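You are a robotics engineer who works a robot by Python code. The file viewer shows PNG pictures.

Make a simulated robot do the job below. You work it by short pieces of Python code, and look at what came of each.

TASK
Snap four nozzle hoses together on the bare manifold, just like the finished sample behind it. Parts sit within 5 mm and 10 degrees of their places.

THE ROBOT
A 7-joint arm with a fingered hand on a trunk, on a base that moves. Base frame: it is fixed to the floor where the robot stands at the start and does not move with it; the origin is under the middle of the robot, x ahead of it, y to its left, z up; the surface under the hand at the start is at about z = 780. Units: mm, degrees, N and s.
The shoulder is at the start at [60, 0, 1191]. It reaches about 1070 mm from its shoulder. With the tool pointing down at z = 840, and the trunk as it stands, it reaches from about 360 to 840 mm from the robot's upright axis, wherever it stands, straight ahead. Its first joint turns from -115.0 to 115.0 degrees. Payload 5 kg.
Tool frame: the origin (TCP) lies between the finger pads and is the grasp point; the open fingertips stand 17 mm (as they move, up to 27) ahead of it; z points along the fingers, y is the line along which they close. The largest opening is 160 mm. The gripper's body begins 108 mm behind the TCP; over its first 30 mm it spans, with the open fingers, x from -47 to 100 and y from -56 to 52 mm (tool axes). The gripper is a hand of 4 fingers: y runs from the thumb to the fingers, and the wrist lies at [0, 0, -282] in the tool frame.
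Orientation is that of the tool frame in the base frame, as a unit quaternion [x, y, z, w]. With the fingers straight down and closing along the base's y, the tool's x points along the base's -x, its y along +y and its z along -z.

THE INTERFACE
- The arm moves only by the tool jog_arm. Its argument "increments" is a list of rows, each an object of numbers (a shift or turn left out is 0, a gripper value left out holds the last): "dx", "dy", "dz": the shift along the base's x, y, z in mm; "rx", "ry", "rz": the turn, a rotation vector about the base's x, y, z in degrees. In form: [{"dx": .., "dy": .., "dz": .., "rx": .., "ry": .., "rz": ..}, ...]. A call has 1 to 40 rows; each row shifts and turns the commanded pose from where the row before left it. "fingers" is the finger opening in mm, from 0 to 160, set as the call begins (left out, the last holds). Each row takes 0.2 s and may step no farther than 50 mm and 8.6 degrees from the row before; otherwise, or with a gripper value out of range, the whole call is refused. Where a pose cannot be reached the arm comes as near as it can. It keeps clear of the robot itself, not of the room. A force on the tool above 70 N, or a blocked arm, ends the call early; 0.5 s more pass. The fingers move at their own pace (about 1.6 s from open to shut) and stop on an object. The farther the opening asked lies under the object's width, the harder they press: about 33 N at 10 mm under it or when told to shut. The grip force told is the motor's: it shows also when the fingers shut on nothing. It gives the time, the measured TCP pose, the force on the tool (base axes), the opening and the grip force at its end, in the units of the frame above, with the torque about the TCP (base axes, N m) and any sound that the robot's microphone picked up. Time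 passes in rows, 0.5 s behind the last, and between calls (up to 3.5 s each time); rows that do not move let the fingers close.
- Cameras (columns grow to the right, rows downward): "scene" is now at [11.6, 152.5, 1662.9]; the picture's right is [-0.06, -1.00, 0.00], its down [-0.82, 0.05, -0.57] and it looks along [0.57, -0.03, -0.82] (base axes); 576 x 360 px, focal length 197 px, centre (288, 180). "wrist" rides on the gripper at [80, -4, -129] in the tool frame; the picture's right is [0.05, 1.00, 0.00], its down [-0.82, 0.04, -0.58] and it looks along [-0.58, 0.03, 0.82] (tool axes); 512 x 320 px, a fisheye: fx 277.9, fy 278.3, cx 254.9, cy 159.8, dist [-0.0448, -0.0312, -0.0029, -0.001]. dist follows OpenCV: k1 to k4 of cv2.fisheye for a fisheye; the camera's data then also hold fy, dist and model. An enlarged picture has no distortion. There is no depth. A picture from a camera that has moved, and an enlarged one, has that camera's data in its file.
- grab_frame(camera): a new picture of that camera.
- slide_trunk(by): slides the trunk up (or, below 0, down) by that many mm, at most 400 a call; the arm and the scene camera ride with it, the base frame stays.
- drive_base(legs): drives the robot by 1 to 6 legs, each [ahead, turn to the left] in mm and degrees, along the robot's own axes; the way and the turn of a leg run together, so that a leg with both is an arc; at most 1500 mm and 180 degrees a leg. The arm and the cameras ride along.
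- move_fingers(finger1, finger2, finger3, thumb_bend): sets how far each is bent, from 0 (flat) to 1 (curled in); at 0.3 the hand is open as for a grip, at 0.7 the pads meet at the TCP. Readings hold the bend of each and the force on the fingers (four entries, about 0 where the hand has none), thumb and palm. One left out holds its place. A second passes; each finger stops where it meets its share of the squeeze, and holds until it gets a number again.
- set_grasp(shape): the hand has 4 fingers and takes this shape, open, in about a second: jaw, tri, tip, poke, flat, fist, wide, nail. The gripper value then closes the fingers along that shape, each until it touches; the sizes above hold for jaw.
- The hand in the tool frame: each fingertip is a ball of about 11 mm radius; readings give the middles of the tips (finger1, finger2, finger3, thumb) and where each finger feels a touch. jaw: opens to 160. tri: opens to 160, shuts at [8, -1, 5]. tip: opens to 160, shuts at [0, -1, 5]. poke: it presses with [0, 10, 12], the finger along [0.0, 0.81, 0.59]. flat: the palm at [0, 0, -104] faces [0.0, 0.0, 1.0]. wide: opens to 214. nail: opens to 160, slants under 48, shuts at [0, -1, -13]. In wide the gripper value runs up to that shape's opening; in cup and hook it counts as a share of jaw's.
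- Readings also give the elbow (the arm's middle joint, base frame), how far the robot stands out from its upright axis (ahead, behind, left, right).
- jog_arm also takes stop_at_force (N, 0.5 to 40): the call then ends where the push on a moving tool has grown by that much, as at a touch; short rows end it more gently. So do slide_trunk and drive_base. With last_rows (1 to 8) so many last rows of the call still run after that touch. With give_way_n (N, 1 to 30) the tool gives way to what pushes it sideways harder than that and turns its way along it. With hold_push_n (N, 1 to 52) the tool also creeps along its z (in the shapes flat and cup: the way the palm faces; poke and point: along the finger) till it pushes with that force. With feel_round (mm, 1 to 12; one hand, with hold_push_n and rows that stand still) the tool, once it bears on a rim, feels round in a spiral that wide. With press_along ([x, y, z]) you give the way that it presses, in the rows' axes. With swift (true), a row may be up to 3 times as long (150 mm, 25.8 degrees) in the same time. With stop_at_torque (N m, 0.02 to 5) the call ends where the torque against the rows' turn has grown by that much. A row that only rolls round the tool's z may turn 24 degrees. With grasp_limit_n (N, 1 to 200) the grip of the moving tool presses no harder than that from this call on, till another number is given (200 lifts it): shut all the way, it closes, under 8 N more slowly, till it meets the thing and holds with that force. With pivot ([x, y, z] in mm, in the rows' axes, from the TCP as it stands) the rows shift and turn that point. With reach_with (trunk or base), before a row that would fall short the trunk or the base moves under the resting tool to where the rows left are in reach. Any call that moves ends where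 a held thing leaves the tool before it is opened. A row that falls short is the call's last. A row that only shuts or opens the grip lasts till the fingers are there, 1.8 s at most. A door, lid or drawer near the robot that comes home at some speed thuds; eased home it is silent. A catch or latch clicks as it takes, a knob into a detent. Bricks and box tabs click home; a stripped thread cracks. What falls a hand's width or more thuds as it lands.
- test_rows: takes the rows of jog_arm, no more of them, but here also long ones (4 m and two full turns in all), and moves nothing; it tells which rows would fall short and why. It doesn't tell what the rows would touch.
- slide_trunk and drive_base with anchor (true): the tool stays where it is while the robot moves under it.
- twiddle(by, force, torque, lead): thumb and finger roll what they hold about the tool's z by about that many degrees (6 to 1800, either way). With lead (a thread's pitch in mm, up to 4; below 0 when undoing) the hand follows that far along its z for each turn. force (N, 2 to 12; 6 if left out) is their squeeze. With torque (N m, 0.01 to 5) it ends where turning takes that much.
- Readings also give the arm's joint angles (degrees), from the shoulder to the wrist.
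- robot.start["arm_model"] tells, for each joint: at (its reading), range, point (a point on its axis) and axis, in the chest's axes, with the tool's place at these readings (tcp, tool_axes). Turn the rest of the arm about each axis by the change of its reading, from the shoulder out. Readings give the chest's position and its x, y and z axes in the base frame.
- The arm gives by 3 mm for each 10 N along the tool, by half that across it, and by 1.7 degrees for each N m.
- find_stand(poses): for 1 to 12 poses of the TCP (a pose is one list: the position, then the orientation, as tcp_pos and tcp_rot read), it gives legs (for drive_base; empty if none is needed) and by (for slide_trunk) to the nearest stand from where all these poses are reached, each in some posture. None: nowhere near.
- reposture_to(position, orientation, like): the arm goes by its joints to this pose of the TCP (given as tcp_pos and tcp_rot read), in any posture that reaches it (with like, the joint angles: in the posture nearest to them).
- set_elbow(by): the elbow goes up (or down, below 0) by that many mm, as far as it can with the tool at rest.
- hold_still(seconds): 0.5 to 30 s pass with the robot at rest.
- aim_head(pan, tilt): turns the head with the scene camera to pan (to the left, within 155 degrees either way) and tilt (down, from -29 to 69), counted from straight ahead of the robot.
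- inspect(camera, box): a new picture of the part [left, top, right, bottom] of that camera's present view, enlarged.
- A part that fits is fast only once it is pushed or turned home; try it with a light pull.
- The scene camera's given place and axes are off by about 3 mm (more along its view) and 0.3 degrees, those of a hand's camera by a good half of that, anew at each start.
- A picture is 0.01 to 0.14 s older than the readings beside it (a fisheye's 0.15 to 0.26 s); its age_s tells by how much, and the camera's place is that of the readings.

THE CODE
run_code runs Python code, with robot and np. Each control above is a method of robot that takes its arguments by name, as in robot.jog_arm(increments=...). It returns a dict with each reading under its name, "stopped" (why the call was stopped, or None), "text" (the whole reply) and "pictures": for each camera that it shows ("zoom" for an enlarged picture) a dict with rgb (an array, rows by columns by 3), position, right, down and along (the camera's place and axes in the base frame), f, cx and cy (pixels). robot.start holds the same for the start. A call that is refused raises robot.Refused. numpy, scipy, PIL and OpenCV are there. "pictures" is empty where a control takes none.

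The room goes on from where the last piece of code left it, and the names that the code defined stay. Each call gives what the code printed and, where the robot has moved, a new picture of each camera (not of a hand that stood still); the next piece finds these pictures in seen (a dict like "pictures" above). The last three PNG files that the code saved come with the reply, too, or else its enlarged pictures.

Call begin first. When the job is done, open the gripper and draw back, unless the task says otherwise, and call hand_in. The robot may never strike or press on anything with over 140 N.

Request:
begin()

```text
The code runs in /workdir/runs/start0.
clock: 0.0
tcp_pos: [574.2, 1.8, 1087.3]
tcp_rot: [0.001, 1.0, 0.0, 0.0]
ft_force: [0.1, 0.4, -0.4]
ft_torque: [0.02, -0.01, 0.03]
width: 160.1
grasp_force: 0.0
shape: jaw
bend: [0.3, 0.3, 0.3, 0.3]
finger forces: [0.0, 0.0, 0.0, 0.1, 0.1, 0.0]
fingertips: [[29.7, 90.3, 6.9], [-0.1, 88.9, 7.0], [-30.0, 89.7, 7.2], [0.0, -92.4, 3.9]]
joint angles: [4.7, 18.6, 5.8, 103.7, -20.8, 67.8, -106.6]
elbow: [217.8, -9.9, 1544.0]
trunk travel left (down, up): [-800.0, 190.0]
robot x, y, heading: [0.9, 4.2, -0.1]
stands out: [631.0, 302.0, 345.0, 345.0]
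chest position: [0.4, 0.9, 1191.4]
chest axes: [[1.0, 0.0, 0.0], [0.0, 1.0, -0.0001], [0.0, 0.0001, 1.0]]
head pan, tilt: [-3.3, 55.5]
at 0 s; pictures: scene, wrist
```

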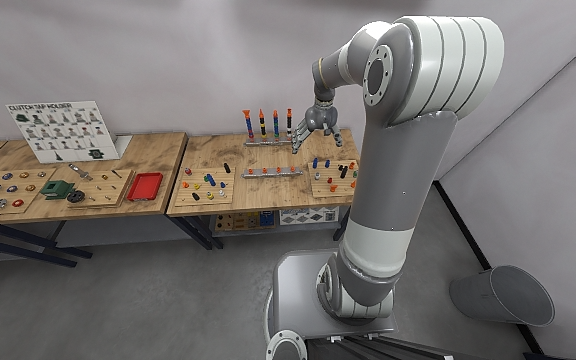

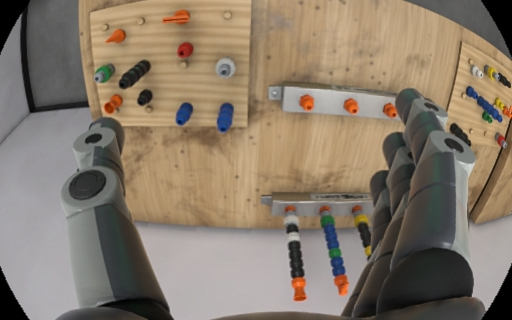

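```python
import numpy as np
from PIL import Image
print(robot.start.keys())
print(robot.start['arm_model'])
for k,p in robot.start['pictures'].items():
    print(k,{a:(b if a!='rgb' else b.shape) for a,b in p.items()})
r=robot.inspect(camera='scene',box=[230,100,326,160]); z1=r['pictures']['zoom']
print(r['text'])
print({a:(b if a!='rgb' else b.shape) for a,b in z1.items()})
r=robot.inspect(camera='scene',box=[160,150,256,210]); z2=r['pictures']['zoom']
r=robot.inspect(camera='scene',box=[280,145,376,205]); z3=r['pictures']['zoom']
```

```text
dict_keys(['stopped', 'text', 'clock', 'tcp_pos', 'tcp_rot', 'ft_force', 'ft_torque', 'width', 'grasp_force', 'shape', 'bend', 'finger forces', 'fingertips', 'joint angles', 'elbow', 'trunk travel left (down, up)', 'robot x, y, heading', 'stands out', 'chest position', 'chest axes', 'head pan, tilt', 'pictures', 'arm_model'])
{'at': [4.66, 18.61, 5.77, 103.69, -20.77, 67.84, -106.63], 'range': [[-112.0, 112.0], [-18.0, 155.0], [-147.0, 147.0], [2.0, 147.0], [-164.0, 164.0], [-164.0, 164.0], [-172.0, 172.0]], 'point': [[59.9, -0.1, -99.9], [59.9, -0.1, 0.1], [96.9, -3.1, 110.1], [220.5, -9.2, 354.2], [348.0, -6.3, 320.6], [574.1, 1.5, 178.2], [574.1, 1.5, 108.2]], 'axis': [[0.0, 0.0001, -1.0], [0.0813, 0.9967, 0.0001], [0.3181, -0.026, 0.9477], [-0.0141, 0.9994, 0.0322], [0.8458, 0.0291, -0.5328], [0.2478, 0.8298, -0.5001], [0.0003, 0.0, -1.0]], 'slides': [False, False, False, False, False, False, False], 'tcp': [574.1, 1.5, -103.6], 'tool_axes': [[-1.0, -0.0001, -0.0003], [0.0, 1.0, 0.0], [0.0003, 0.0, -1.0]]}
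scene {'position': array([  11.6,  152.5, 1662.9]), 'right': array([-5.730e-02, -9.984e-01,  1.000e-04]), 'down': array([-0.8224,  0.0472, -0.567 ]), 'along': array([ 0.5661, -0.0325, -0.8237]), 'f': 197.0, 'cx': 288.0, 'cy': 180.0, 'age_s': 0.027, 'rgb': (360, 576, 3)}
wrist {'position': array([ 493.2,   -4.1, 1216.2]), 'right': array([-0.0533,  0.9986,  0.    ]), 'down': array([0.8156, 0.0436, 0.577 ]), 'along': array([ 0.5761,  0.0308, -0.8168]), 'f': 277.9, 'cx': 254.9, 'cy': 159.8, 'fy': 278.3, 'dist': array([-0.0448, -0.0312, -0.0029, -0.001 ]), 'model': 'fisheye', 'age_s': 0.243, 'rgb': (320, 512, 3)}
6.00 times; it has an f, cx and cy of its own
{'position': array([  11.6,  152.5, 1662.9]), 'right': array([-5.730e-02, -9.984e-01,  1.000e-04]), 'down': array([-0.8224,  0.0472, -0.567 ]), 'along': array([ 0.5661, -0.0325, -0.8237]), 'f': 1182.1, 'cx': 348.0, 'cy': 480.0, 'age_s': 0.027, 'rgb': (360, 576, 3)}
at 0 s; pictures: 002_zoom.png, 003_zoom.png, 004_zoom.png
```

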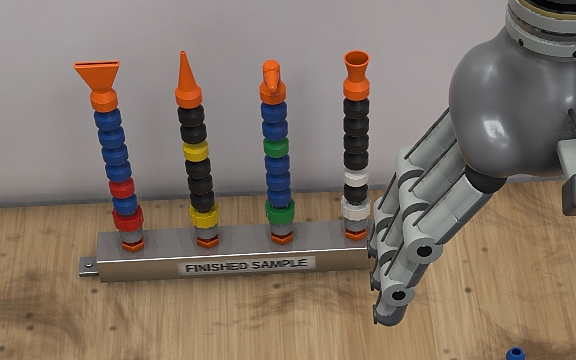

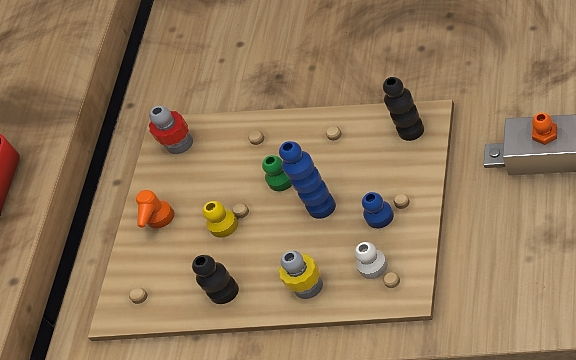

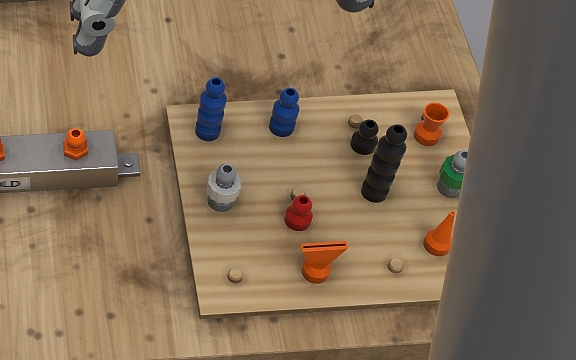

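```python
import os
r=robot.inspect(camera='scene',box=[226,145,322,205]); z4=r['pictures']['zoom']
r=robot.inspect(camera='wrist',box=[80,0,272,140]); z5=r['pictures']['zoom']
print({a:(b if a!='rgb' else b.shape) for a,b in z5.items()})
r=robot.inspect(camera='wrist',box=[240,180,400,310]); z6=r['pictures']['zoom']
print({a:(b if a!='rgb' else b.shape) for a,b in z6.items()})
print(os.listdir('.'))
```

```text
{'position': array([ 493.2,   -4.1, 1216.2]), 'right': array([-0.0533,  0.9986,  0.    ]), 'down': array([0.8156, 0.0436, 0.577 ]), 'along': array([ 0.5761,  0.0308, -0.8168]), 'f': 505.2, 'cx': 476.0, 'cy': 491.0, 'age_s': 0.243, 'rgb': (512, 512, 3)}
{'position': array([ 493.2,   -4.1, 1216.2]), 'right': array([-0.0533,  0.9986,  0.    ]), 'down': array([0.8156, 0.0436, 0.577 ]), 'along': array([ 0.5761,  0.0308, -0.8168]), 'f': 681.2, 'cx': 41.2, 'cy': -12.2, 'age_s': 0.243, 'rgb': (512, 512, 3)}
['now.json', '.link', '.new', '.mark', '.shown', 'printed.txt', 'pics']
at 0 s; pictures: 005_zoom.png, 006_zoom.png, 007_zoom.png
```

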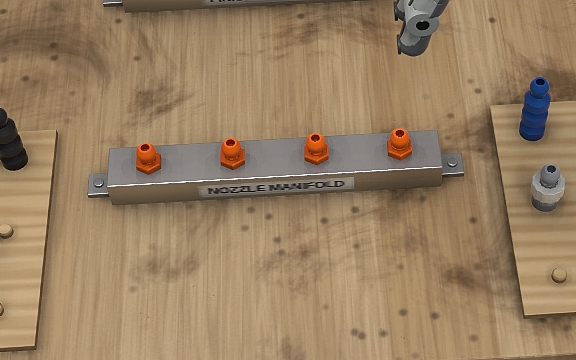

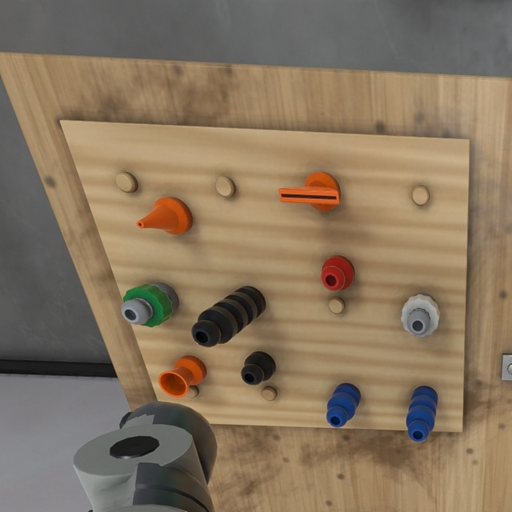

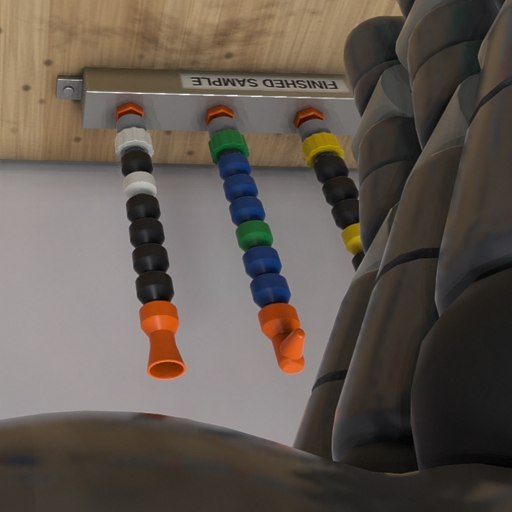

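```python
import cv2, pickle
from scipy.spatial.transform import Rotation as R
from scipy.optimize import least_squares
np.set_printoptions(precision=2,suppress=True,linewidth=160)
def ray(p,u,v):
    if p.get('model')=='fisheye':
        K=np.array([[p['f'],0,p['cx']],[0,p['fy'],p['cy']],[0,0,1]])
        x,y=cv2.fisheye.undistortPoints(np.array([[[u,v]]],float),K,np.array(p['dist'],float))[0,0]
    else:
        x=(u-p['cx'])/p['f']; y=(v-p['cy'])/p['f']
    d=x*p['right']+y*p['down']+p['along']
    return np.array(p['position'],float),d/np.linalg.norm(d)
def proj(p,X):
    X=np.atleast_2d(np.array(X,float))-p['position']
    c=np.stack([X@p['right'],X@p['down'],X@p['along']],1)
    if p.get('model')=='fisheye':
        r=np.hypot(c[:,0],c[:,1])+1e-12; th=np.arctan2(r,c[:,2]); k=p['dist']
        td=th*(1+k[0]*th**2+k[1]*th**4+k[2]*th**6+k[3]*th**8)
        o=np.stack([p['f']*td*c[:,0]/r+p['cx'],p['fy']*td*c[:,1]/r+p['cy']],1)
    else:
        o=np.stack([p['f']*c[:,0]/c[:,2]+p['cx'],p['f']*c[:,1]/c[:,2]+p['cy']],1)
    return o if len(o)>1 else o[0]
def onz(p,u,v,z):
    o,d=ray(p,u,v); return o+d*(z-o[2])/d[2]
def tri(obs):
    A=np.zeros((3,3));b=np.zeros(3);rs=[ray(*o) for o in obs]
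    for o,d in rs:
        M=np.eye(3)-np.outer(d,d);A+=M;b+=M@o
    X=np.linalg.solve(A,b)
    return X,[round(float(np.linalg.norm(np.cross(X-o,d))),2) for o,d in rs]
w0=robot.start['pictures']['wrist']
rough={}
for n,a,b in [('blue3',(215,82),(418,435)),('blue2',(290,92),(336,420)),('blk1',(369,124),(251,377)),('blk4',(397,129),(202,338)),('Cwhite',(227,170),(419,326)),('red1',(304,200),(331,280)),('Cgreen',(463,155),(130,315)),('cone',(451,213),(141,224)),('flare',(436,110),(172,384)),('flat',(324,245),(309,196)),('peg',(235,274),(421,196)),('corner',(200,314),(470,141)),('corner2',(167,105),(462,431))]:
    X,e=tri([(z3,*a),(z5,*b)]);rough[n]=X;print(n,X,e)
for n,a,b in [('s4',(356,58),(166,369)),('s4b',(356,234),(129,110)),('s3b',(282,238),(219,112)),('s2b',(207,242),(310,116))]:
    print(n,tri([(z1,*a),(z6,*b)]))
for a,b in [((400,132),(307,103)),((316,137),(352,107)),((232,142),(391,111))]:
    print(tri([(z4,*a),(w0,*b)]))
print(onz(z4,148,147,830))
for n,a in [('Cred',(170,146)),('blk3',(410,132)),('green1',(279,182)),('blue4',(321,208)),('blue1',(379,218)),('bent',(158,218)),('yel1',(222,226)),('blk2',(223,294)),('Cyel',(307,288)),('white1',(372,268))]:
    rough[n]=onz(z2,*a,792);print(n,rough[n])
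```

```text
blue3 [695.4  -38.47 855.97] [2.14, 2.14]
blue2 [ 689.64 -106.47  845.83] [1.56, 1.56]
blk1 [ 662.85 -176.1   828.86] [1.23, 1.23]
blk4 [ 611.33 -176.1   887.02] [1.78, 1.78]
Cwhite [613.22 -39.3  835.35] [1.28, 1.28]
red1 [ 586.34 -104.34  823.55] [1.44, 1.44]
Cgreen [ 611.26 -244.07  846.88] [2.24, 2.24]
cone [ 552.43 -218.9   844.76] [1.68, 1.68]
flare [ 667.07 -235.1   839.79] [1.12, 1.12]
flat [ 532.03 -109.48  835.36] [1.75, 1.75]
peg [532.25 -40.21 794.34] [1.74, 1.74]
corner [497.88  -6.22 788.49] [1.93, 1.93]
corner2 [726.33  -3.79 788.81] [1.6, 1.6]
s4 (array([ 909.83,   93.44, 1014.28]), [0.79, 0.79])
s4b (array([907.5 ,  92.74, 804.05]), [0.6, 0.6])
s3b (array([904.3 , 168.89, 805.62]), [0.66, 0.66])
s2b (array([901.34, 245.37, 808.16]), [0.08, 0.08])
(array([656.26,  86.7 , 837.87]), [5.38, 5.38])
(array([658.55, 161.95, 832.46]), [5.24, 5.24])
(array([658.25, 236.97, 830.48]), [5.34, 5.34])
[663.21 314.33 830.  ]
Cred [678.97 660.75 792.  ]
blk3 [682.52 443.94 792.  ]
green1 [632.97 554.41 792.  ]
blue4 [602.79 512.6  792.  ]
blue1 [589.32 460.29 792.  ]
bent [600.38 653.36 792.  ]
yel1 [588.79 595.76 792.  ]
blk2 [520.41 581.15 792.  ]
Cyel [522.19 511.76 792.  ]
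white1 [538.67 459.72 792.  ]
at 0 s; pictures: none, as the robot has not moved
```

```python
def show(r,keys=('tcp_pos','tcp_rot','ft_force','ft_torque','width','grasp_force','bend','finger forces','fingertips')):
    print(r['text'])
r=robot.set_grasp(shape='tri');print(r['fingertips'],r['bend'])
for f in (60,40,20):
    r=robot.jog_arm(increments=[{}]*3,fingers=f);print(f,r['width'],r['fingertips'],r['bend'])
show(r)
a=robot.inspect(camera='scene',box=[270,90,390,165])
Image.fromarray(r['pictures']['wrist']['rgb']).save('tri_w.png')
Image.fromarray(a['pictures']['zoom']['rgb']).save('tri_s.png')
r=robot.set_grasp(shape='tip');print(r['fingertips'],r['bend'])
for f in (60,40,20):
    r=robot.jog_arm(increments=[{}]*3,fingers=f);print(f,r['width'],r['fingertips'],r['bend'])
a=robot.inspect(camera='scene',box=[270,90,390,165])
Image.fromarray(a['pictures']['zoom']['rgb']).save('tip_s.png')
```

```text
[[29.7, 90.3, 6.9], [-0.1, 88.9, 7.0], [-30.2, 123.5, -14.1], [-0.2, -93.4, 3.4]] [0.3, 0.3, 0.02, 0.28]
60 59.7 [[30.0, 40.1, 7.0], [0.1, 40.3, 5.7], [-30.5, 124.9, -15.1], [0.1, -43.2, 3.7]] [0.55, 0.55, 0.02, 0.55]
40 40.4 [[30.4, 31.2, 5.8], [0.0, 31.2, 6.5], [-30.4, 119.8, -11.3], [-0.5, -33.1, 4.7]] [0.6, 0.6, 0.04, 0.6]
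20 19.3 [[30.5, 20.1, 6.2], [0.0, 19.6, 6.2], [-29.9, 121.9, -11.9], [-0.4, -23.1, 4.0]] [0.65, 0.65, 0.03, 0.65]
clock: 6.7
tcp_pos: [574.2, 1.8, 1087.3]
tcp_rot: [0.001, 1.0, 0.0, 0.0]
ft_force: [-0.4, 0.5, 0.1]
mean force: [-0.03, -0.06, -0.27]
ft_torque: [-0.01, -0.04, 0.03]
width: 19.3
grasp_force: 0.1
shape: tri
bend: [0.65, 0.65, 0.03, 0.65]
finger forces: [0.0, 0.1, 0.0, 0.0, 0.0, 0.0]
fingertips: [[30.5, 20.1, 6.2], [0.0, 19.6, 6.2], [-29.9, 121.9, -11.9], [-0.4, -23.1, 4.0]]
joint angles: [4.7, 18.6, 5.8, 103.7, -20.8, 67.8, -106.6]
elbow: [217.8, -9.9, 1544.0]
joints allow a turn about the tool's z of: [360.0, -70.0]
trunk travel left (down, up): [-800.0, 190.0]
robot x, y, heading: [0.9, 4.2, -0.1]
stands out: [631.0, 302.0, 345.0, 345.0]
chest position: [0.4, 0.9, 1191.4]
chest axes: [[1.0, 0.0, -0.0001], [0.0, 1.0, -0.0001], [0.0001, 0.0001, 1.0]]
head pan, tilt: [-3.3, 55.5]
Traceback (most recent call last):
  File "code4", line 9, in <module>
    Image.fromarray(r['pictures']['wrist']['rgb']).save('tri_w.png')
                    ~~~~~~~~~~~~~^^^^^^^^^
KeyError: 'wrist'
at 7 s; pictures: scene, wrist, 012_zoom.png
```

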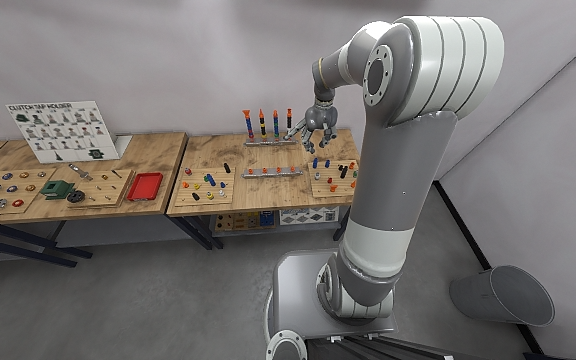

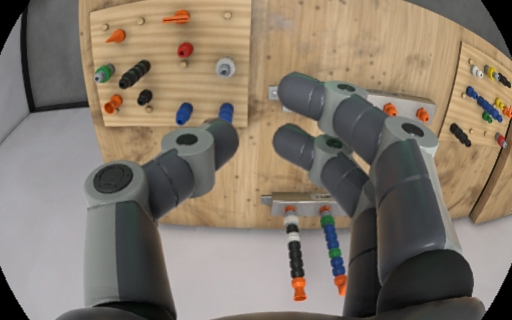

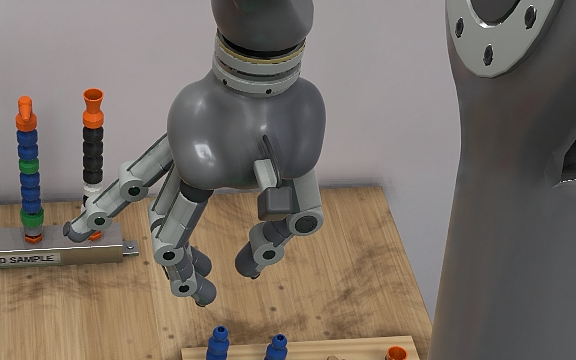

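```python
r=robot.set_grasp(shape='tip');print(r['fingertips'],r['bend'])
for f in (60,40,20):
    r=robot.jog_arm(increments=[{}]*3,fingers=f);print(f,r['width'],r['fingertips'],r['bend'])
a=robot.inspect(camera='scene',box=[270,90,390,165])
Image.fromarray(a['pictures']['zoom']['rgb']).save('tip_s.png')
ims=[]
for pan,tilt in [(0,69),(70,55),(150,55),(-150,55)]:
    robot.aim_head(pan=pan,tilt=tilt)
    ims.append(robot.grab_frame(camera='scene')['pictures']['scene']['rgb'])
Image.fromarray(np.vstack([np.hstack(ims[:2]),np.hstack(ims[2:])])).save('around.png')
robot.aim_head(pan=0,tilt=55)
def qdown(yaw):
    return (R.from_euler('z',yaw,degrees=True)*R.from_quat([0,1,0,0]))
poses=[list(p)+list(qdown(y).as_quat()) for p,y in [((680,660,810),0),((680,660,950),0),((611,-244,810),0),((667,-235,950),0),((658,315,1060),90),((658,87,1060),90),((520,510,810),0)]]
print(robot.find_stand(poses=poses)['text'])
```

```text
[[30.6, 115.1, -7.2], [0.9, 89.3, 6.9], [-29.9, 125.3, -15.0], [-0.5, -88.5, 6.2]] [0.1, 0.31, 0.02, 0.31]
60 58.8 [[29.6, 121.7, -11.7], [0.2, 40.7, 5.5], [-29.5, 122.7, -12.4], [0.1, -41.5, 3.9]] [0.03, 0.55, 0.03, 0.55]
40 40.6 [[29.7, 121.4, -12.0], [-0.6, 30.1, 6.3], [-29.6, 124.1, -14.0], [-0.8, -32.3, 4.1]] [0.03, 0.6, 0.02, 0.6]
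20 18.7 [[29.8, 124.2, -14.0], [-0.1, 20.6, 6.0], [-29.4, 123.8, -14.6], [-0.2, -21.2, 3.9]] [0.02, 0.65, 0.02, 0.65]
legs: [[0.0, 56.3], [270.4, 0.0], [0.0, -56.3]]
by: 0.0
at 26 s; pictures: scene, wrist, tip_s.png, around.png
```

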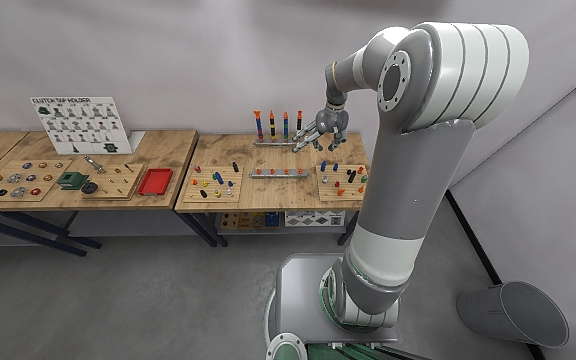

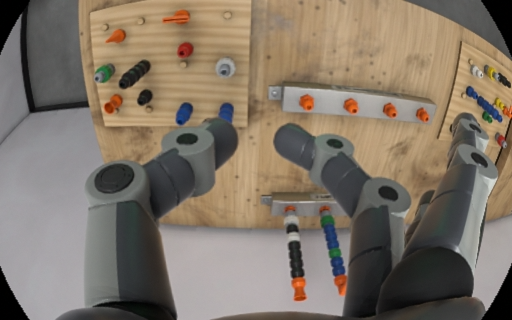

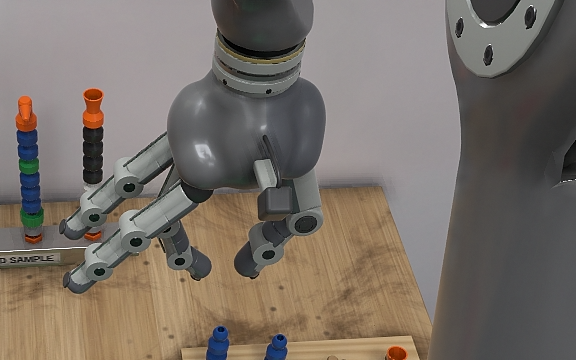

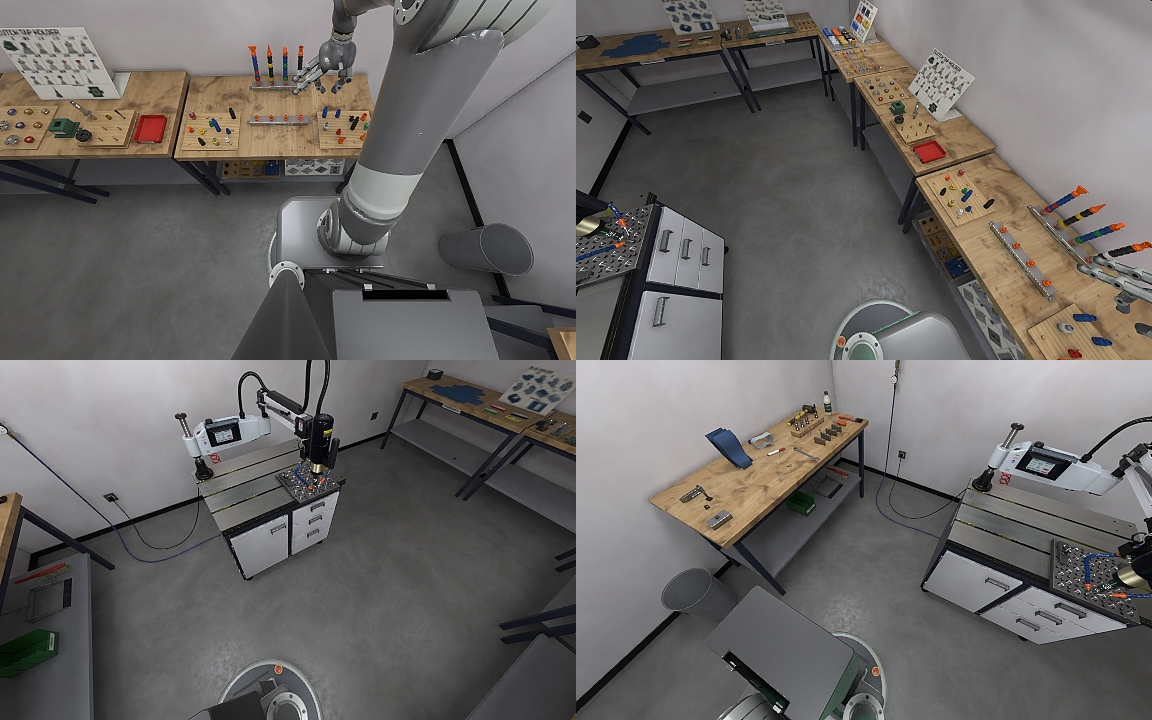

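```python
r=robot.drive_base(legs=[[0,72],[224,0],[0,-72]])
print(r['text'])
```

```text
clock: 33.6
tcp_pos: [645.3, 219.2, 1088.0]
tcp_rot: [-0.003, 1.0, 0.0, 0.0]
ft_force: [-0.2, -0.4, -0.4]
ft_torque: [-0.04, 0.01, -0.01]
width: 18.8
grasp_force: 0.1
shape: tip
bend: [0.02, 0.65, 0.02, 0.65]
finger forces: [0.1, 0.0, 0.1, 0.0, 0.0, 0.1]
fingertips: [[30.2, 125.5, -15.0], [-0.1, 20.6, 6.0], [-29.4, 123.8, -14.6], [-0.2, -21.2, 3.9]]
joint angles: [4.7, 18.6, 5.8, 103.6, -20.8, 67.9, -106.7]
elbow: [289.0, 204.7, 1545.6]
trunk travel left (down, up): [-800.0, 190.0]
robot x, y, heading: [70.5, 214.2, 0.5]
stands out: [631.0, 302.0, 345.0, 345.0]
chest position: [70.8, 214.6, 1191.6]
chest axes: [[1.0, 0.005, 0.0], [-0.005, 1.0, -0.0002], [0.0, 0.0002, 1.0]]
head pan, tilt: [0.0, 55.0]
at 34 s; pictures: scene, wrist
```

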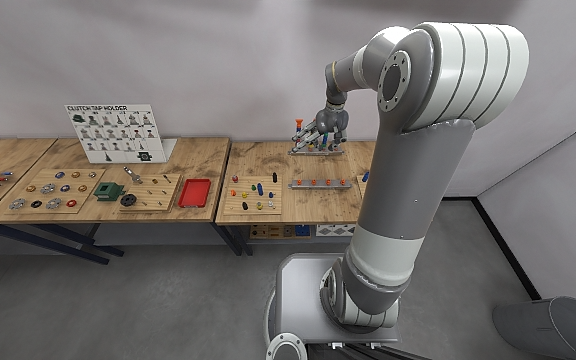

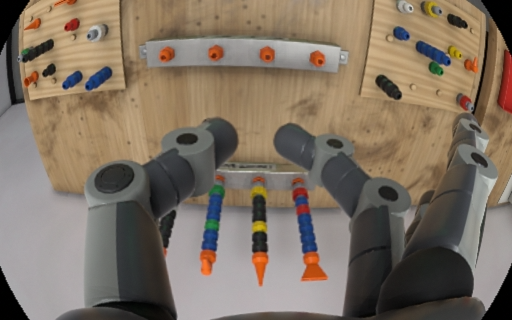

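```python
S={'r':r}
def st(): 
    return S['r']
def upd(r):
    S['r']=r; return r
def pose(r=None):
    r=r or st(); return np.array(r['tcp_pos'],float),R.from_quat(r['tcp_rot'])
def yaw_of(rot):
    x=rot.apply([0,1,0]); y=np.degrees(np.arctan2(-x[0],x[1]))
    return y-360 if y>60 else y
def mkrows(d,rv,step=35,astep=7):
    n=int(max(1,np.ceil(np.linalg.norm(d)/step),np.ceil(np.linalg.norm(rv)/astep)))
    return [dict(dx=d[0]/n,dy=d[1]/n,dz=d[2]/n,rx=rv[0]/n,ry=rv[1]/n,rz=rv[2]/n) for _ in range(n)]
def jog(rows,**k):
    rows=[{a:float(b) for a,b in w.items()} for w in rows]
    return upd(robot.jog_arm(increments=rows,**k))
def brief(r=None,tag=''):
    r=r or st(); p,q=pose(r)
    z=q.apply([0,0,1])
    print(tag,'t',r['clock'],'p',p,'yaw %.1f'%yaw_of(q),'tilt',np.degrees(z[:2]),'F',r.get('mean force',r['ft_force']),'T',r['ft_torque'],'w',r['width'],'g',r['grasp_force'],'stop',r['stopped'],[ (k,r[k]) for k in r if 'sound' in k or 'hear' in k])
def goto(p,yaw=None,rot=None,step=35,fix=1,test=True,**k):
    p=np.array(p,float)
    for it in range(1+fix):
        p0,q0=pose()
        if rot is not None: qt=rot
        elif yaw is not None: qt=qdown(yaw)
        else: qt=q0; rot=q0
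        rv=np.degrees((qt*q0.inv()).as_rotvec())
        if it==0 and yaw is not None and rot is None:
            dy=yaw-yaw_of(q0)
            if abs(dy)>150: rv=np.array([0,0,dy])
        d=p-p0
        if it>0 and np.linalg.norm(d)<0.5 and np.linalg.norm(rv)<0.3: break
        rows=mkrows(d,rv,step)
        for i in range(0,len(rows),38):
            r=jog(rows[i:i+38]+[{}],**k)
            if r['stopped']: print('STOPPED',r['text']); return r
    return st()
def zoom(box,cam='wrist'):
    return robot.inspect(camera=cam,box=[int(round(b)) for b in box])['pictures']['zoom']
def frame(cam='wrist'):
    return robot.grab_frame(camera=cam)['pictures'][cam]
def zoom_at(X,half,cam='wrist',fr=None):
    fr=fr or frame(cam); u,v=proj(fr,X); H,W=fr['rgb'].shape[:2]
    hv=half if cam=='wrist' else half*0.625
    u=np.clip(u,half,W-half);v=np.clip(v,hv,H-hv)
    z=zoom([u-half,v-hv,u+half,v+hv],cam); z['tcp']=pose(); return z
def save(name,ims,cols=None,scale=1):
    ims=[i['rgb'] if isinstance(i,dict) else i for i in ims]
    cols=cols or len(ims); h=max(i.shape[0] for i in ims); w=max(i.shape[1] for i in ims)
    rows=(len(ims)+cols-1)//cols; out=np.zeros((rows*h,cols*w,3),np.uint8)
    for k,i in enumerate(ims): out[k//cols*h:k//cols*h+i.shape[0],k%cols*w:k%cols*w+i.shape[1]]=i
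    if scale!=1: out=cv2.resize(out,None,fx=scale,fy=scale,interpolation=cv2.INTER_CUBIC if scale>1 else cv2.INTER_AREA)
    Image.fromarray(out).save(name)
r=jog([{}]*2,fingers=160);brief()
fr=frame()
sa=zoom_at([905,205,920],85,fr=fr)
sb=zoom_at([905,280,970],43,fr=fr); sc=zoom_at([905,130,970],43,fr=fr)
save('samp.png',[sa,sb,sc])
ma=zoom_at([658,275,825],48,fr=fr); mb=zoom_at([658,125,825],48,fr=fr)
save('man.png',[mb,ma])
```

```text
t 35.1 p [ 645.3  219.5 1087.9] yaw 0.3 tilt [0. 0.] F [-0.02, -0.06, 0.12] T [-0.02, 0.02, -0.02] w 158.8 g 0.0 stop None []
at 35 s; pictures: scene, wrist, samp.png, man.png
```

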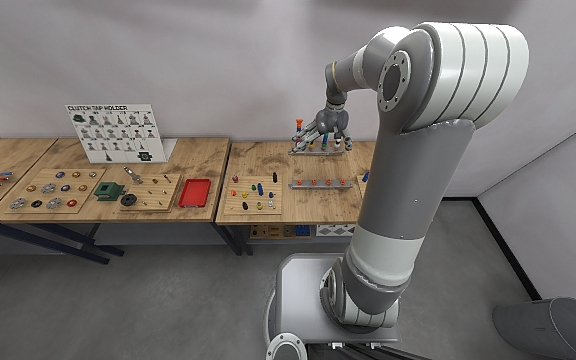

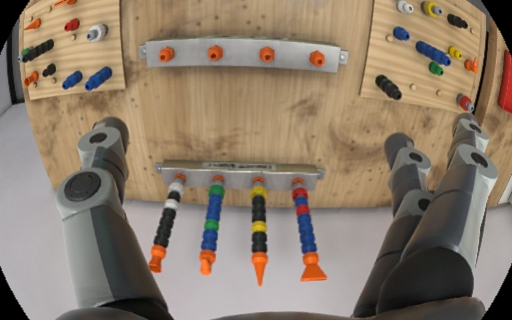

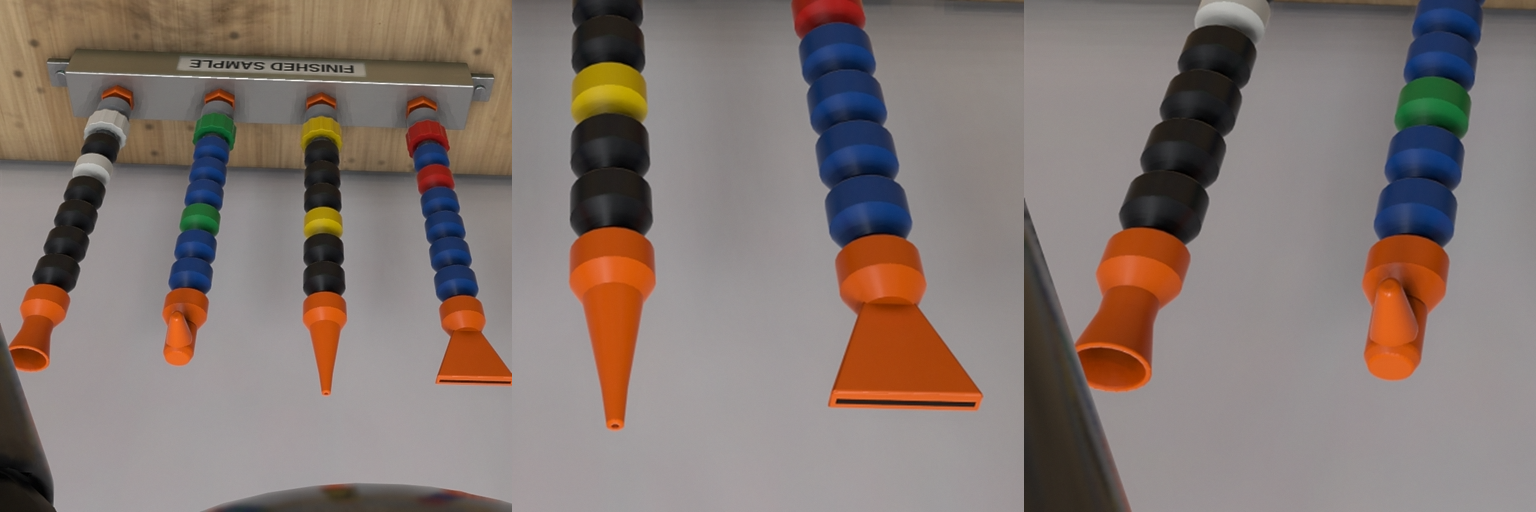

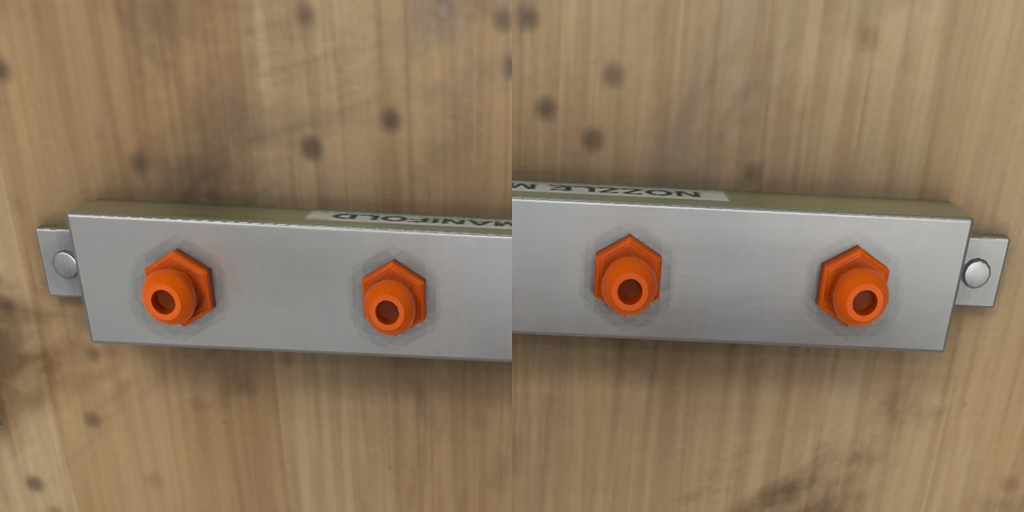

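```python
CAL=[]
def calshot(pts,half=70):
    robot.hold_still(seconds=0.5)
    fr=frame(); out=[]
    for X in pts:
        u,v=proj(fr,X)
        if 20<u<492 and 0<v<300:
            out.append(zoom_at(X,half,fr=fr))
    CAL.append(dict(fr=fr,z=out,tcp=pose()))
    return out
pts=[[658,125,800],[658,275,800]]
for p,y in [((645,200,1000),0),((690,200,940),0),((660,240,940),-45),((655,240,940),-90),((655,130,960),-90),((620,200,960),-135),((600,200,960),-180)]:
    r=goto(p,yaw=y);brief(tag=str(r['joint angles']))
    if r['stopped']: break
    calshot(pts)
save('cal.png',[z for c in CAL for z in c['z']],cols=5,scale=0.6)
```

```text
[6.3, 25.7, 5.2, 107.6, -17.7, 55.0, -103.5] t 36.8 p [ 645.8  200.  1000.1] yaw -0.2 tilt [-0.34  0.  ] F [0.0, 0.3, -0.8] T [0.0, 0.02, 0.01] w 160.0 g 0.1 stop None []
[5.7, 36.2, 5.0, 100.5, -17.6, 50.7, -101.4] t 39.3 p [690.1 198.8 941.4] yaw -0.2 tilt [0. 0.] F [-0.2, 0.2, -1.0] T [0.02, 0.0, 0.0] w 160.0 g 0.0 stop None []
[-6.3, 33.0, -4.9, 106.4, -8.4, 47.2, -57.8] t 42.1 p [659.8 239.4 940.7] yaw -44.9 tilt [ 0.21 -0.09] F [0.5, -0.4, 1.0] T [0.01, 0.01, 0.01] w 160.0 g 0.1 stop None []
[-16.4, 33.6, -17.1, 107.1, 1.3, 48.5, -21.1] t 45.0 p [655.3 240.  940. ] yaw -89.8 tilt [-0.4  -0.24] F [-0.3, 0.6, 0.4] T [-0.03, -0.01, -0.01] w 160.0 g 0.0 stop None []
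[-4.4, 32.5, -17.5, 105.5, 0.3, 51.3, -33.5] t 47.5 p [655.7 131.8 958.5] yaw -90.1 tilt [0.16 0.16] F [0.0, -0.3, 0.0] T [-0.02, 0.0, -0.02] w 160.0 g 0.1 stop None []
[-21.5, 29.3, -28.4, 113.8, 8.1, 48.3, 13.0] t 50.5 p [621.1 199.  960.5] yaw -134.7 tilt [0.32 0.13] F [0.0, -0.3, 1.2] T [0.02, 0.03, -0.01] w 160.0 g 0.1 stop None []
[-33.3, 30.9, -42.1, 117.5, 17.1, 49.8, 50.0] t 53.2 p [599.7 199.5 959.5] yaw -180.2 tilt [-0.11 -0.11] F [0.4, -0.5, -0.2] T [-0.02, 0.01, 0.0] w 160.0 g 0.1 stop None []
at 54 s; pictures: scene, wrist, cal.png
```

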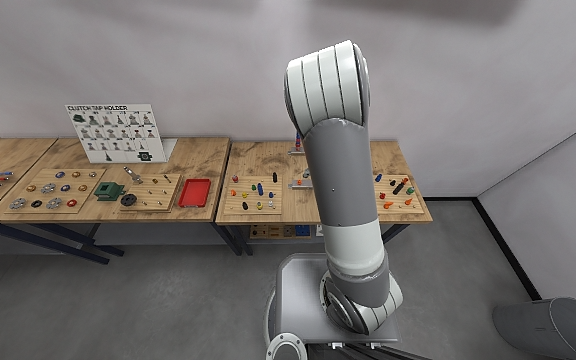

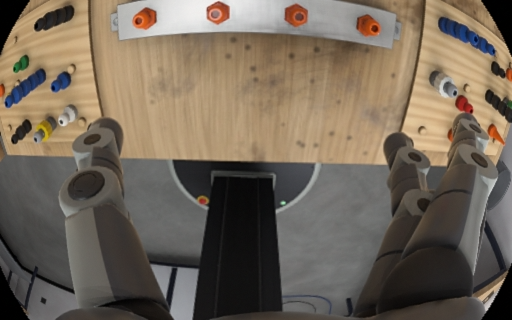

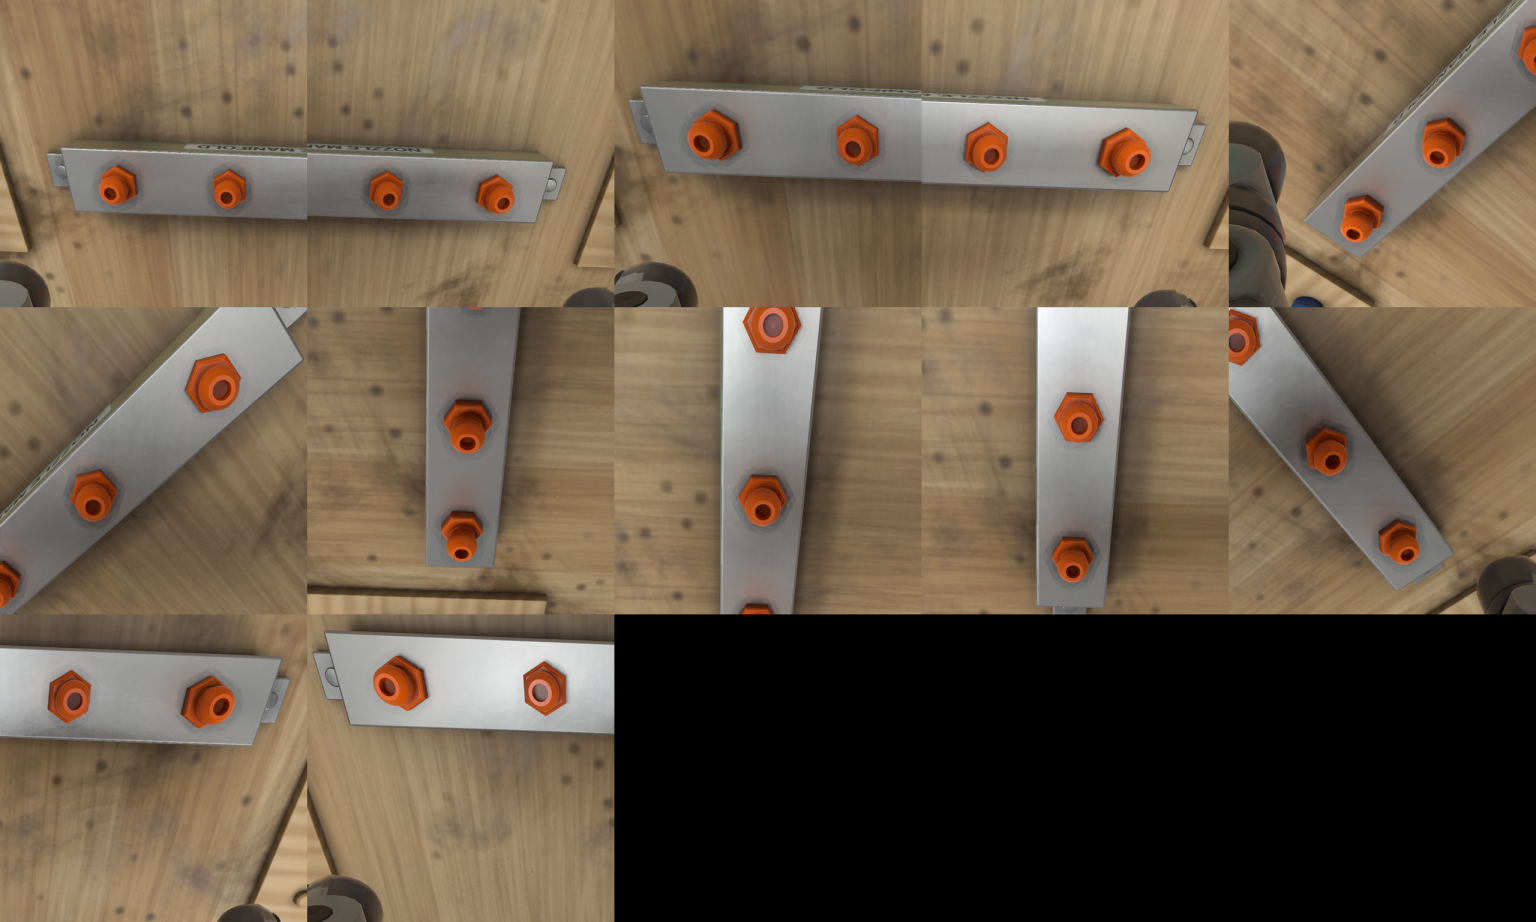

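```python
def camR(p): 
    M=np.stack([p['right'],p['down'],p['along']],1); return R.from_matrix(M)
for c in CAL:
    p,q=c['tcp'];f=c['fr']
    print(q.inv().apply(f['position']-p),np.degrees((q.inv()*camR(f)).as_rotvec()),c['z'][0]['position']-f['position'],f['age_s'])
def ortho(p,C,half=14,res=0.14):
    n=int(2*half/res); g=(np.arange(n)-(n-1)/2)*res
    # picture: up=+x, left=+y
    X=np.stack(np.broadcast_arrays(C[0]-g[:,None],C[1]-g[None,:],C[2]),-1).reshape(-1,3)
    uv=proj(p,X).reshape(n,n,2).astype(np.float32)-PO
    return cv2.remap(p['rgb'],uv[...,0],uv[...,1],cv2.INTER_CUBIC)
PO=np.float32(0.0)
NIP=np.array([[658,314,832],[658,238,832],[658,162,832],[658,86,832]],float)
rows=[]
for N in NIP:
    for c in CAL:
        best=None
        for z in c['z']:
            u,v=proj(z,N); m=min(u,v,512-u,512-v)
            if m>25 and (best is None or m>best[0]): best=(m,z)
        rows.append(ortho(best[1],N) if best else np.zeros((200,200,3),np.uint8))
save('o.png',rows,cols=len(CAL))
```

```text
[  80.65   -4.42 -128.32] [-28.06 -26.76  84.01] [0. 0. 0.] 0.243
[  82.19   -3.73 -127.2 ] [-28.27 -26.73  84.02] [0. 0. 0.] 0.255
[  81.06   -3.44 -127.71] [-28.24 -26.58  83.97] [0. 0. 0.] 0.235
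[  80.67   -4.88 -128.81] [-28.2  -26.59  84.06] [0. 0. 0.] 0.232
[  78.06   -4.24 -129.39] [-28.04 -26.69  84.03] [0. 0. 0.] 0.261
[  78.72   -4.34 -127.38] [-28.05 -26.74  84.12] [0. 0. 0.] 0.258
[  78.22   -4.36 -128.97] [-28.11 -26.78  84.12] [0. 0. 0.] 0.255
at 54 s; pictures: o.png
```

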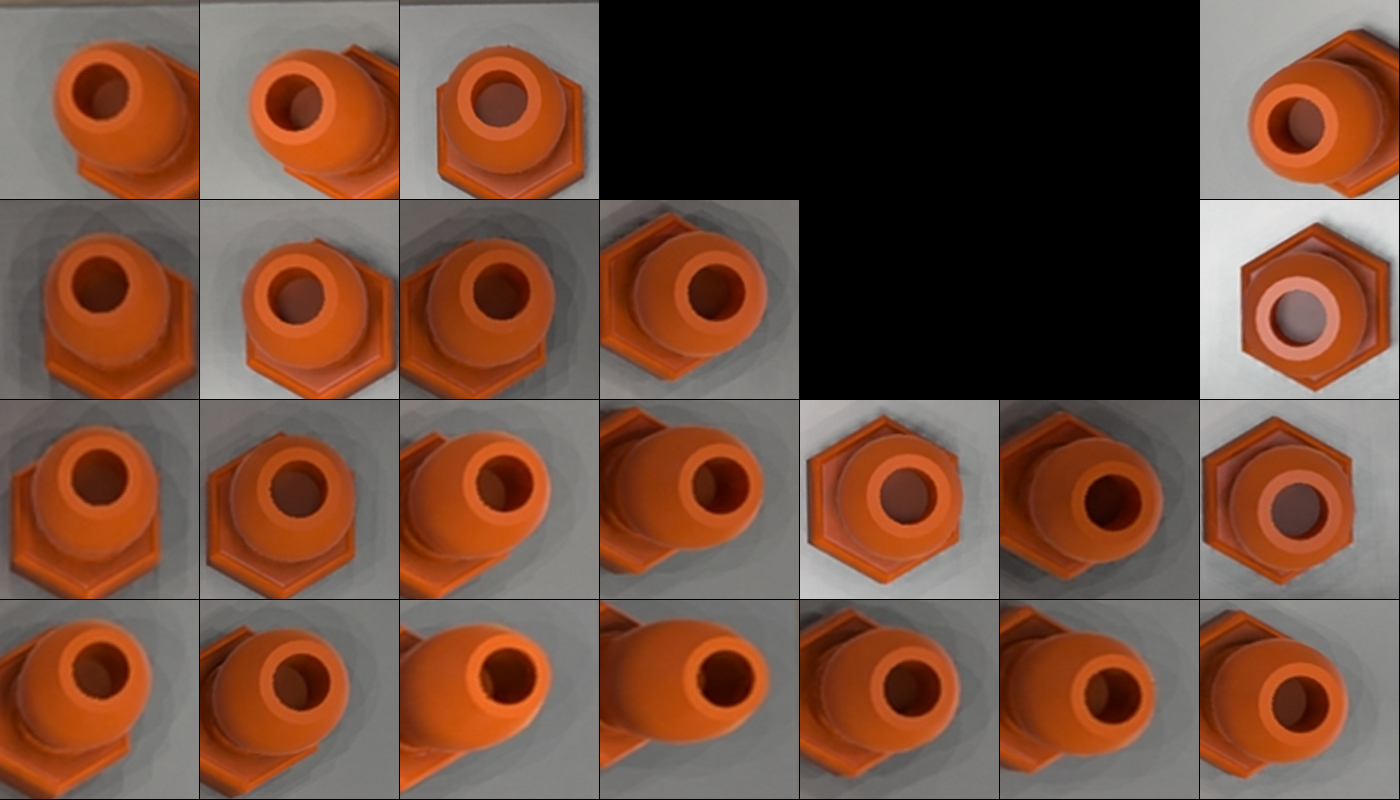

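```python
from scipy.ndimage import map_coordinates, gaussian_filter
def fit_hole(p,C,rad=4.0,search=4.0,half=12,res=0.12,dbg=None):
    im=ortho(p,C,half,res).astype(np.float32); n=im.shape[0]
    g=gaussian_filter(np.log(im+12),(1.2,1.2,0))
    ang=np.linspace(0,2*np.pi,72,endpoint=False);ca,sa=np.cos(ang),np.sin(ang)
    L=g.max(2) if False else np.log(gaussian_filter(im.max(2),1.2)+12)
    def sc(cx,cy,r):
        a=map_coordinates(L,[cy[...,None]+(r+2.5)*sa,cx[...,None]+(r+2.5)*ca],order=1,mode='nearest')
        b=map_coordinates(L,[cy[...,None]+(r-2.5)*sa,cx[...,None]+(r-2.5)*ca],order=1,mode='nearest')
        return np.tanh((a-b)/0.25).mean(-1)
    c0=(n-1)/2;s=search/res
    gx,gy=np.meshgrid(np.arange(c0-s,c0+s,1.5),np.arange(c0-s,c0+s,1.5))
    best=None
    for r in np.array([0.94,1,1.06])*rad/res:
        v=sc(gx,gy,r);k=np.unravel_index(v.argmax(),v.shape)
        if best is None or v[k]>best[0]: best=(v[k],gx[k],gy[k],r)
    q,cx,cy,r=best
    for it in range(2):
        t=np.arange(-5,5.01,0.25)
        prof=map_coordinates(L,[cy+(r+t[None])*sa[:,None],cx+(r+t[None])*ca[:,None]],order=1,mode='nearest')
        d=np.gradient(prof,axis=1);k=d.argmax(1);rr=r+t[k]
        P=np.stack([cx+rr*ca,cy+rr*sa],1)
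        f=least_squares(lambda x:np.hypot(P[:,0]-x[0],P[:,1]-x[1])-x[2],[cx,cy,r],loss='soft_l1',f_scale=0.5)
        cx,cy,r=f.x
    X=np.array([C[0]-(cy-c0)*res,C[1]-(cx-c0)*res,C[2]])
    if dbg is not None:
        o=im.astype(np.uint8).copy();cv2.circle(o,(int(cx*16),int(cy*16)),int(r*16),(0,255,255),1,cv2.LINE_AA,4);dbg.append(o)
    return X,r*res,q
OBS=[]
for i,N in enumerate(NIP):
    for j,c in enumerate(CAL):
        for z in c['z']:
            u,v=proj(z,N); m=min(u,v,512-u,512-v)
            if m>25:
                X,rad,q=fit_hole(z,N); OBS.append((i,j,z,proj(z,X))); print(i,j,X,round(rad,2),round(q,2))
def corr(p,d):
    q=dict(p);Rc=camR(p);q['position']=p['position']+Rc.apply(d[:3]);M=(Rc*R.from_rotvec(np.radians(d[3:6]))).as_matrix()
    q['right'],q['down'],q['along']=M.T;return q
def resid(x):
    P=x[6:].reshape(-1,3);o=[]
    for i,j,z,uv in OBS:
        a,d=ray(corr(z,x[:6]),*uv);v=P[i]-a;o+=list(v-d*(v@d))
    return np.r_[o,x[:3]/2*0.3,x[3:6]/0.2*0.3]
f=least_squares(resid,np.r_[np.zeros(6),NIP.ravel()]);print(f.x[:6]);print(f.x[6:].reshape(-1,3))
for o,e in zip(OBS,f.fun[:-6].reshape(-1,3)): print(o[:2],e)
for k in range(4):
    r=upd(robot.hold_still(seconds=1));fr=frame();p,q=pose();print(p,r['tcp_rot'],fr['position'],q.inv().apply(fr['position']-p))
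```

```text
0 0 [659.09 313.81 832.  ] 3.89 0.94
0 1 [657.56 314.77 832.  ] 3.93 0.96
0 2 [658.11 314.02 832.  ] 3.96 0.94
0 6 [654.35 314.47 832.  ] 3.93 0.96
1 0 [660.07 237.92 832.  ] 3.88 0.94
1 1 [658.5  238.46 832.  ] 3.94 0.94
1 2 [659.14 237.7  832.  ] 3.92 0.95
1 3 [658.95 235.59 832.  ] 3.93 0.97
1 6 [655.36 238.17 832.  ] 3.95 0.93
2 0 [661.09 161.97 832.  ] 3.88 0.95
2 1 [659.46 162.07 832.  ] 3.95 0.95
2 2 [660.23 161.25 832.  ] 3.91 0.97
2 3 [659.95 159.02 832.  ] 3.92 0.97
2 4 [658.49 160.73 832.  ] 3.95 0.97
2 5 [657.53 160.04 832.  ] 3.88 0.97
2 6 [656.3  161.97 832.  ] 3.93 0.97
3 0 [662.04  85.81 832.  ] 3.88 0.96
3 1 [660.41  85.72 832.  ] 3.93 0.97
3 2 [661.25  84.79 832.  ] 3.86 0.97
3 3 [660.91  82.31 832.  ] 3.84 0.98
3 4 [659.53  84.2  832.  ] 3.89 0.98
3 5 [658.49  84.12 832.  ] 3.86 0.97
3 6 [657.32  85.85 832.  ] 3.92 0.98
[-1.66  0.38  1.08  0.59  0.08  0.52]
[[657.1  314.08 831.38]
 [657.59 237.86 831.47]
 [658.04 161.93 831.15]
 [658.55  85.53 830.16]]
(0, 0) [-0.55  0.83  0.16]
(0, 1) [ 0.25 -0.18 -0.04]
(0, 2) [ 0.08 -0.46 -0.02]
(0, 6) [ 0.22 -0.19 -0.1 ]
(1, 0) [-0.32  0.56 -0.02]
(1, 1) [0.38 0.02 0.08]
(1, 2) [ 0.23 -0.54  0.18]
(1, 3) [-0.53  0.43 -0.17]
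(1, 6) [ 0.23 -0.46 -0.08]
(2, 0) [-0.32  0.32 -0.13]
(2, 1) [0.41 0.35 0.04]
(2, 2) [ 0.19 -0.53  0.34]
(2, 3) [-0.56  0.32 -0.24]
(2, 4) [-0.01 -0.52  0.09]
(2, 5) [-0.    0.3  -0.11]
(2, 6) [ 0.3  -0.25  0.02]
(3, 0) [-0.43  0.   -0.13]
(3, 1) [ 0.38  0.33 -0.07]
(3, 2) [ 0.11 -0.59  0.54]
(3, 3) [-0.51  0.25 -0.26]
(3, 4) [-0.05 -0.33  0.15]
(3, 5) [ 0.09  0.18 -0.12]
(3, 6) [ 0.4   0.17 -0.11]
[599.8 199.7 959.4] [1.0, -0.002, -0.001, 0.001] [ 678.2  203.8 1088.3] [  78.13   -4.16 -129.06]
[599.8 199.7 959.4] [1.0, -0.002, -0.001, 0.001] [ 678.2  203.8 1088.3] [  78.13   -4.16 -129.06]
[599.8 199.7 959.4] [1.0, -0.002, -0.001, 0.001] [ 678.2  203.8 1088.3] [  78.13   -4.16 -129.06]
[599.8 199.7 959.4] [1.0, -0.002, -0.001, 0.001] [ 678.2  203.8 1088.3] [  78.13   -4.16 -129.06]
at 58 s; pictures: scene, wrist
```

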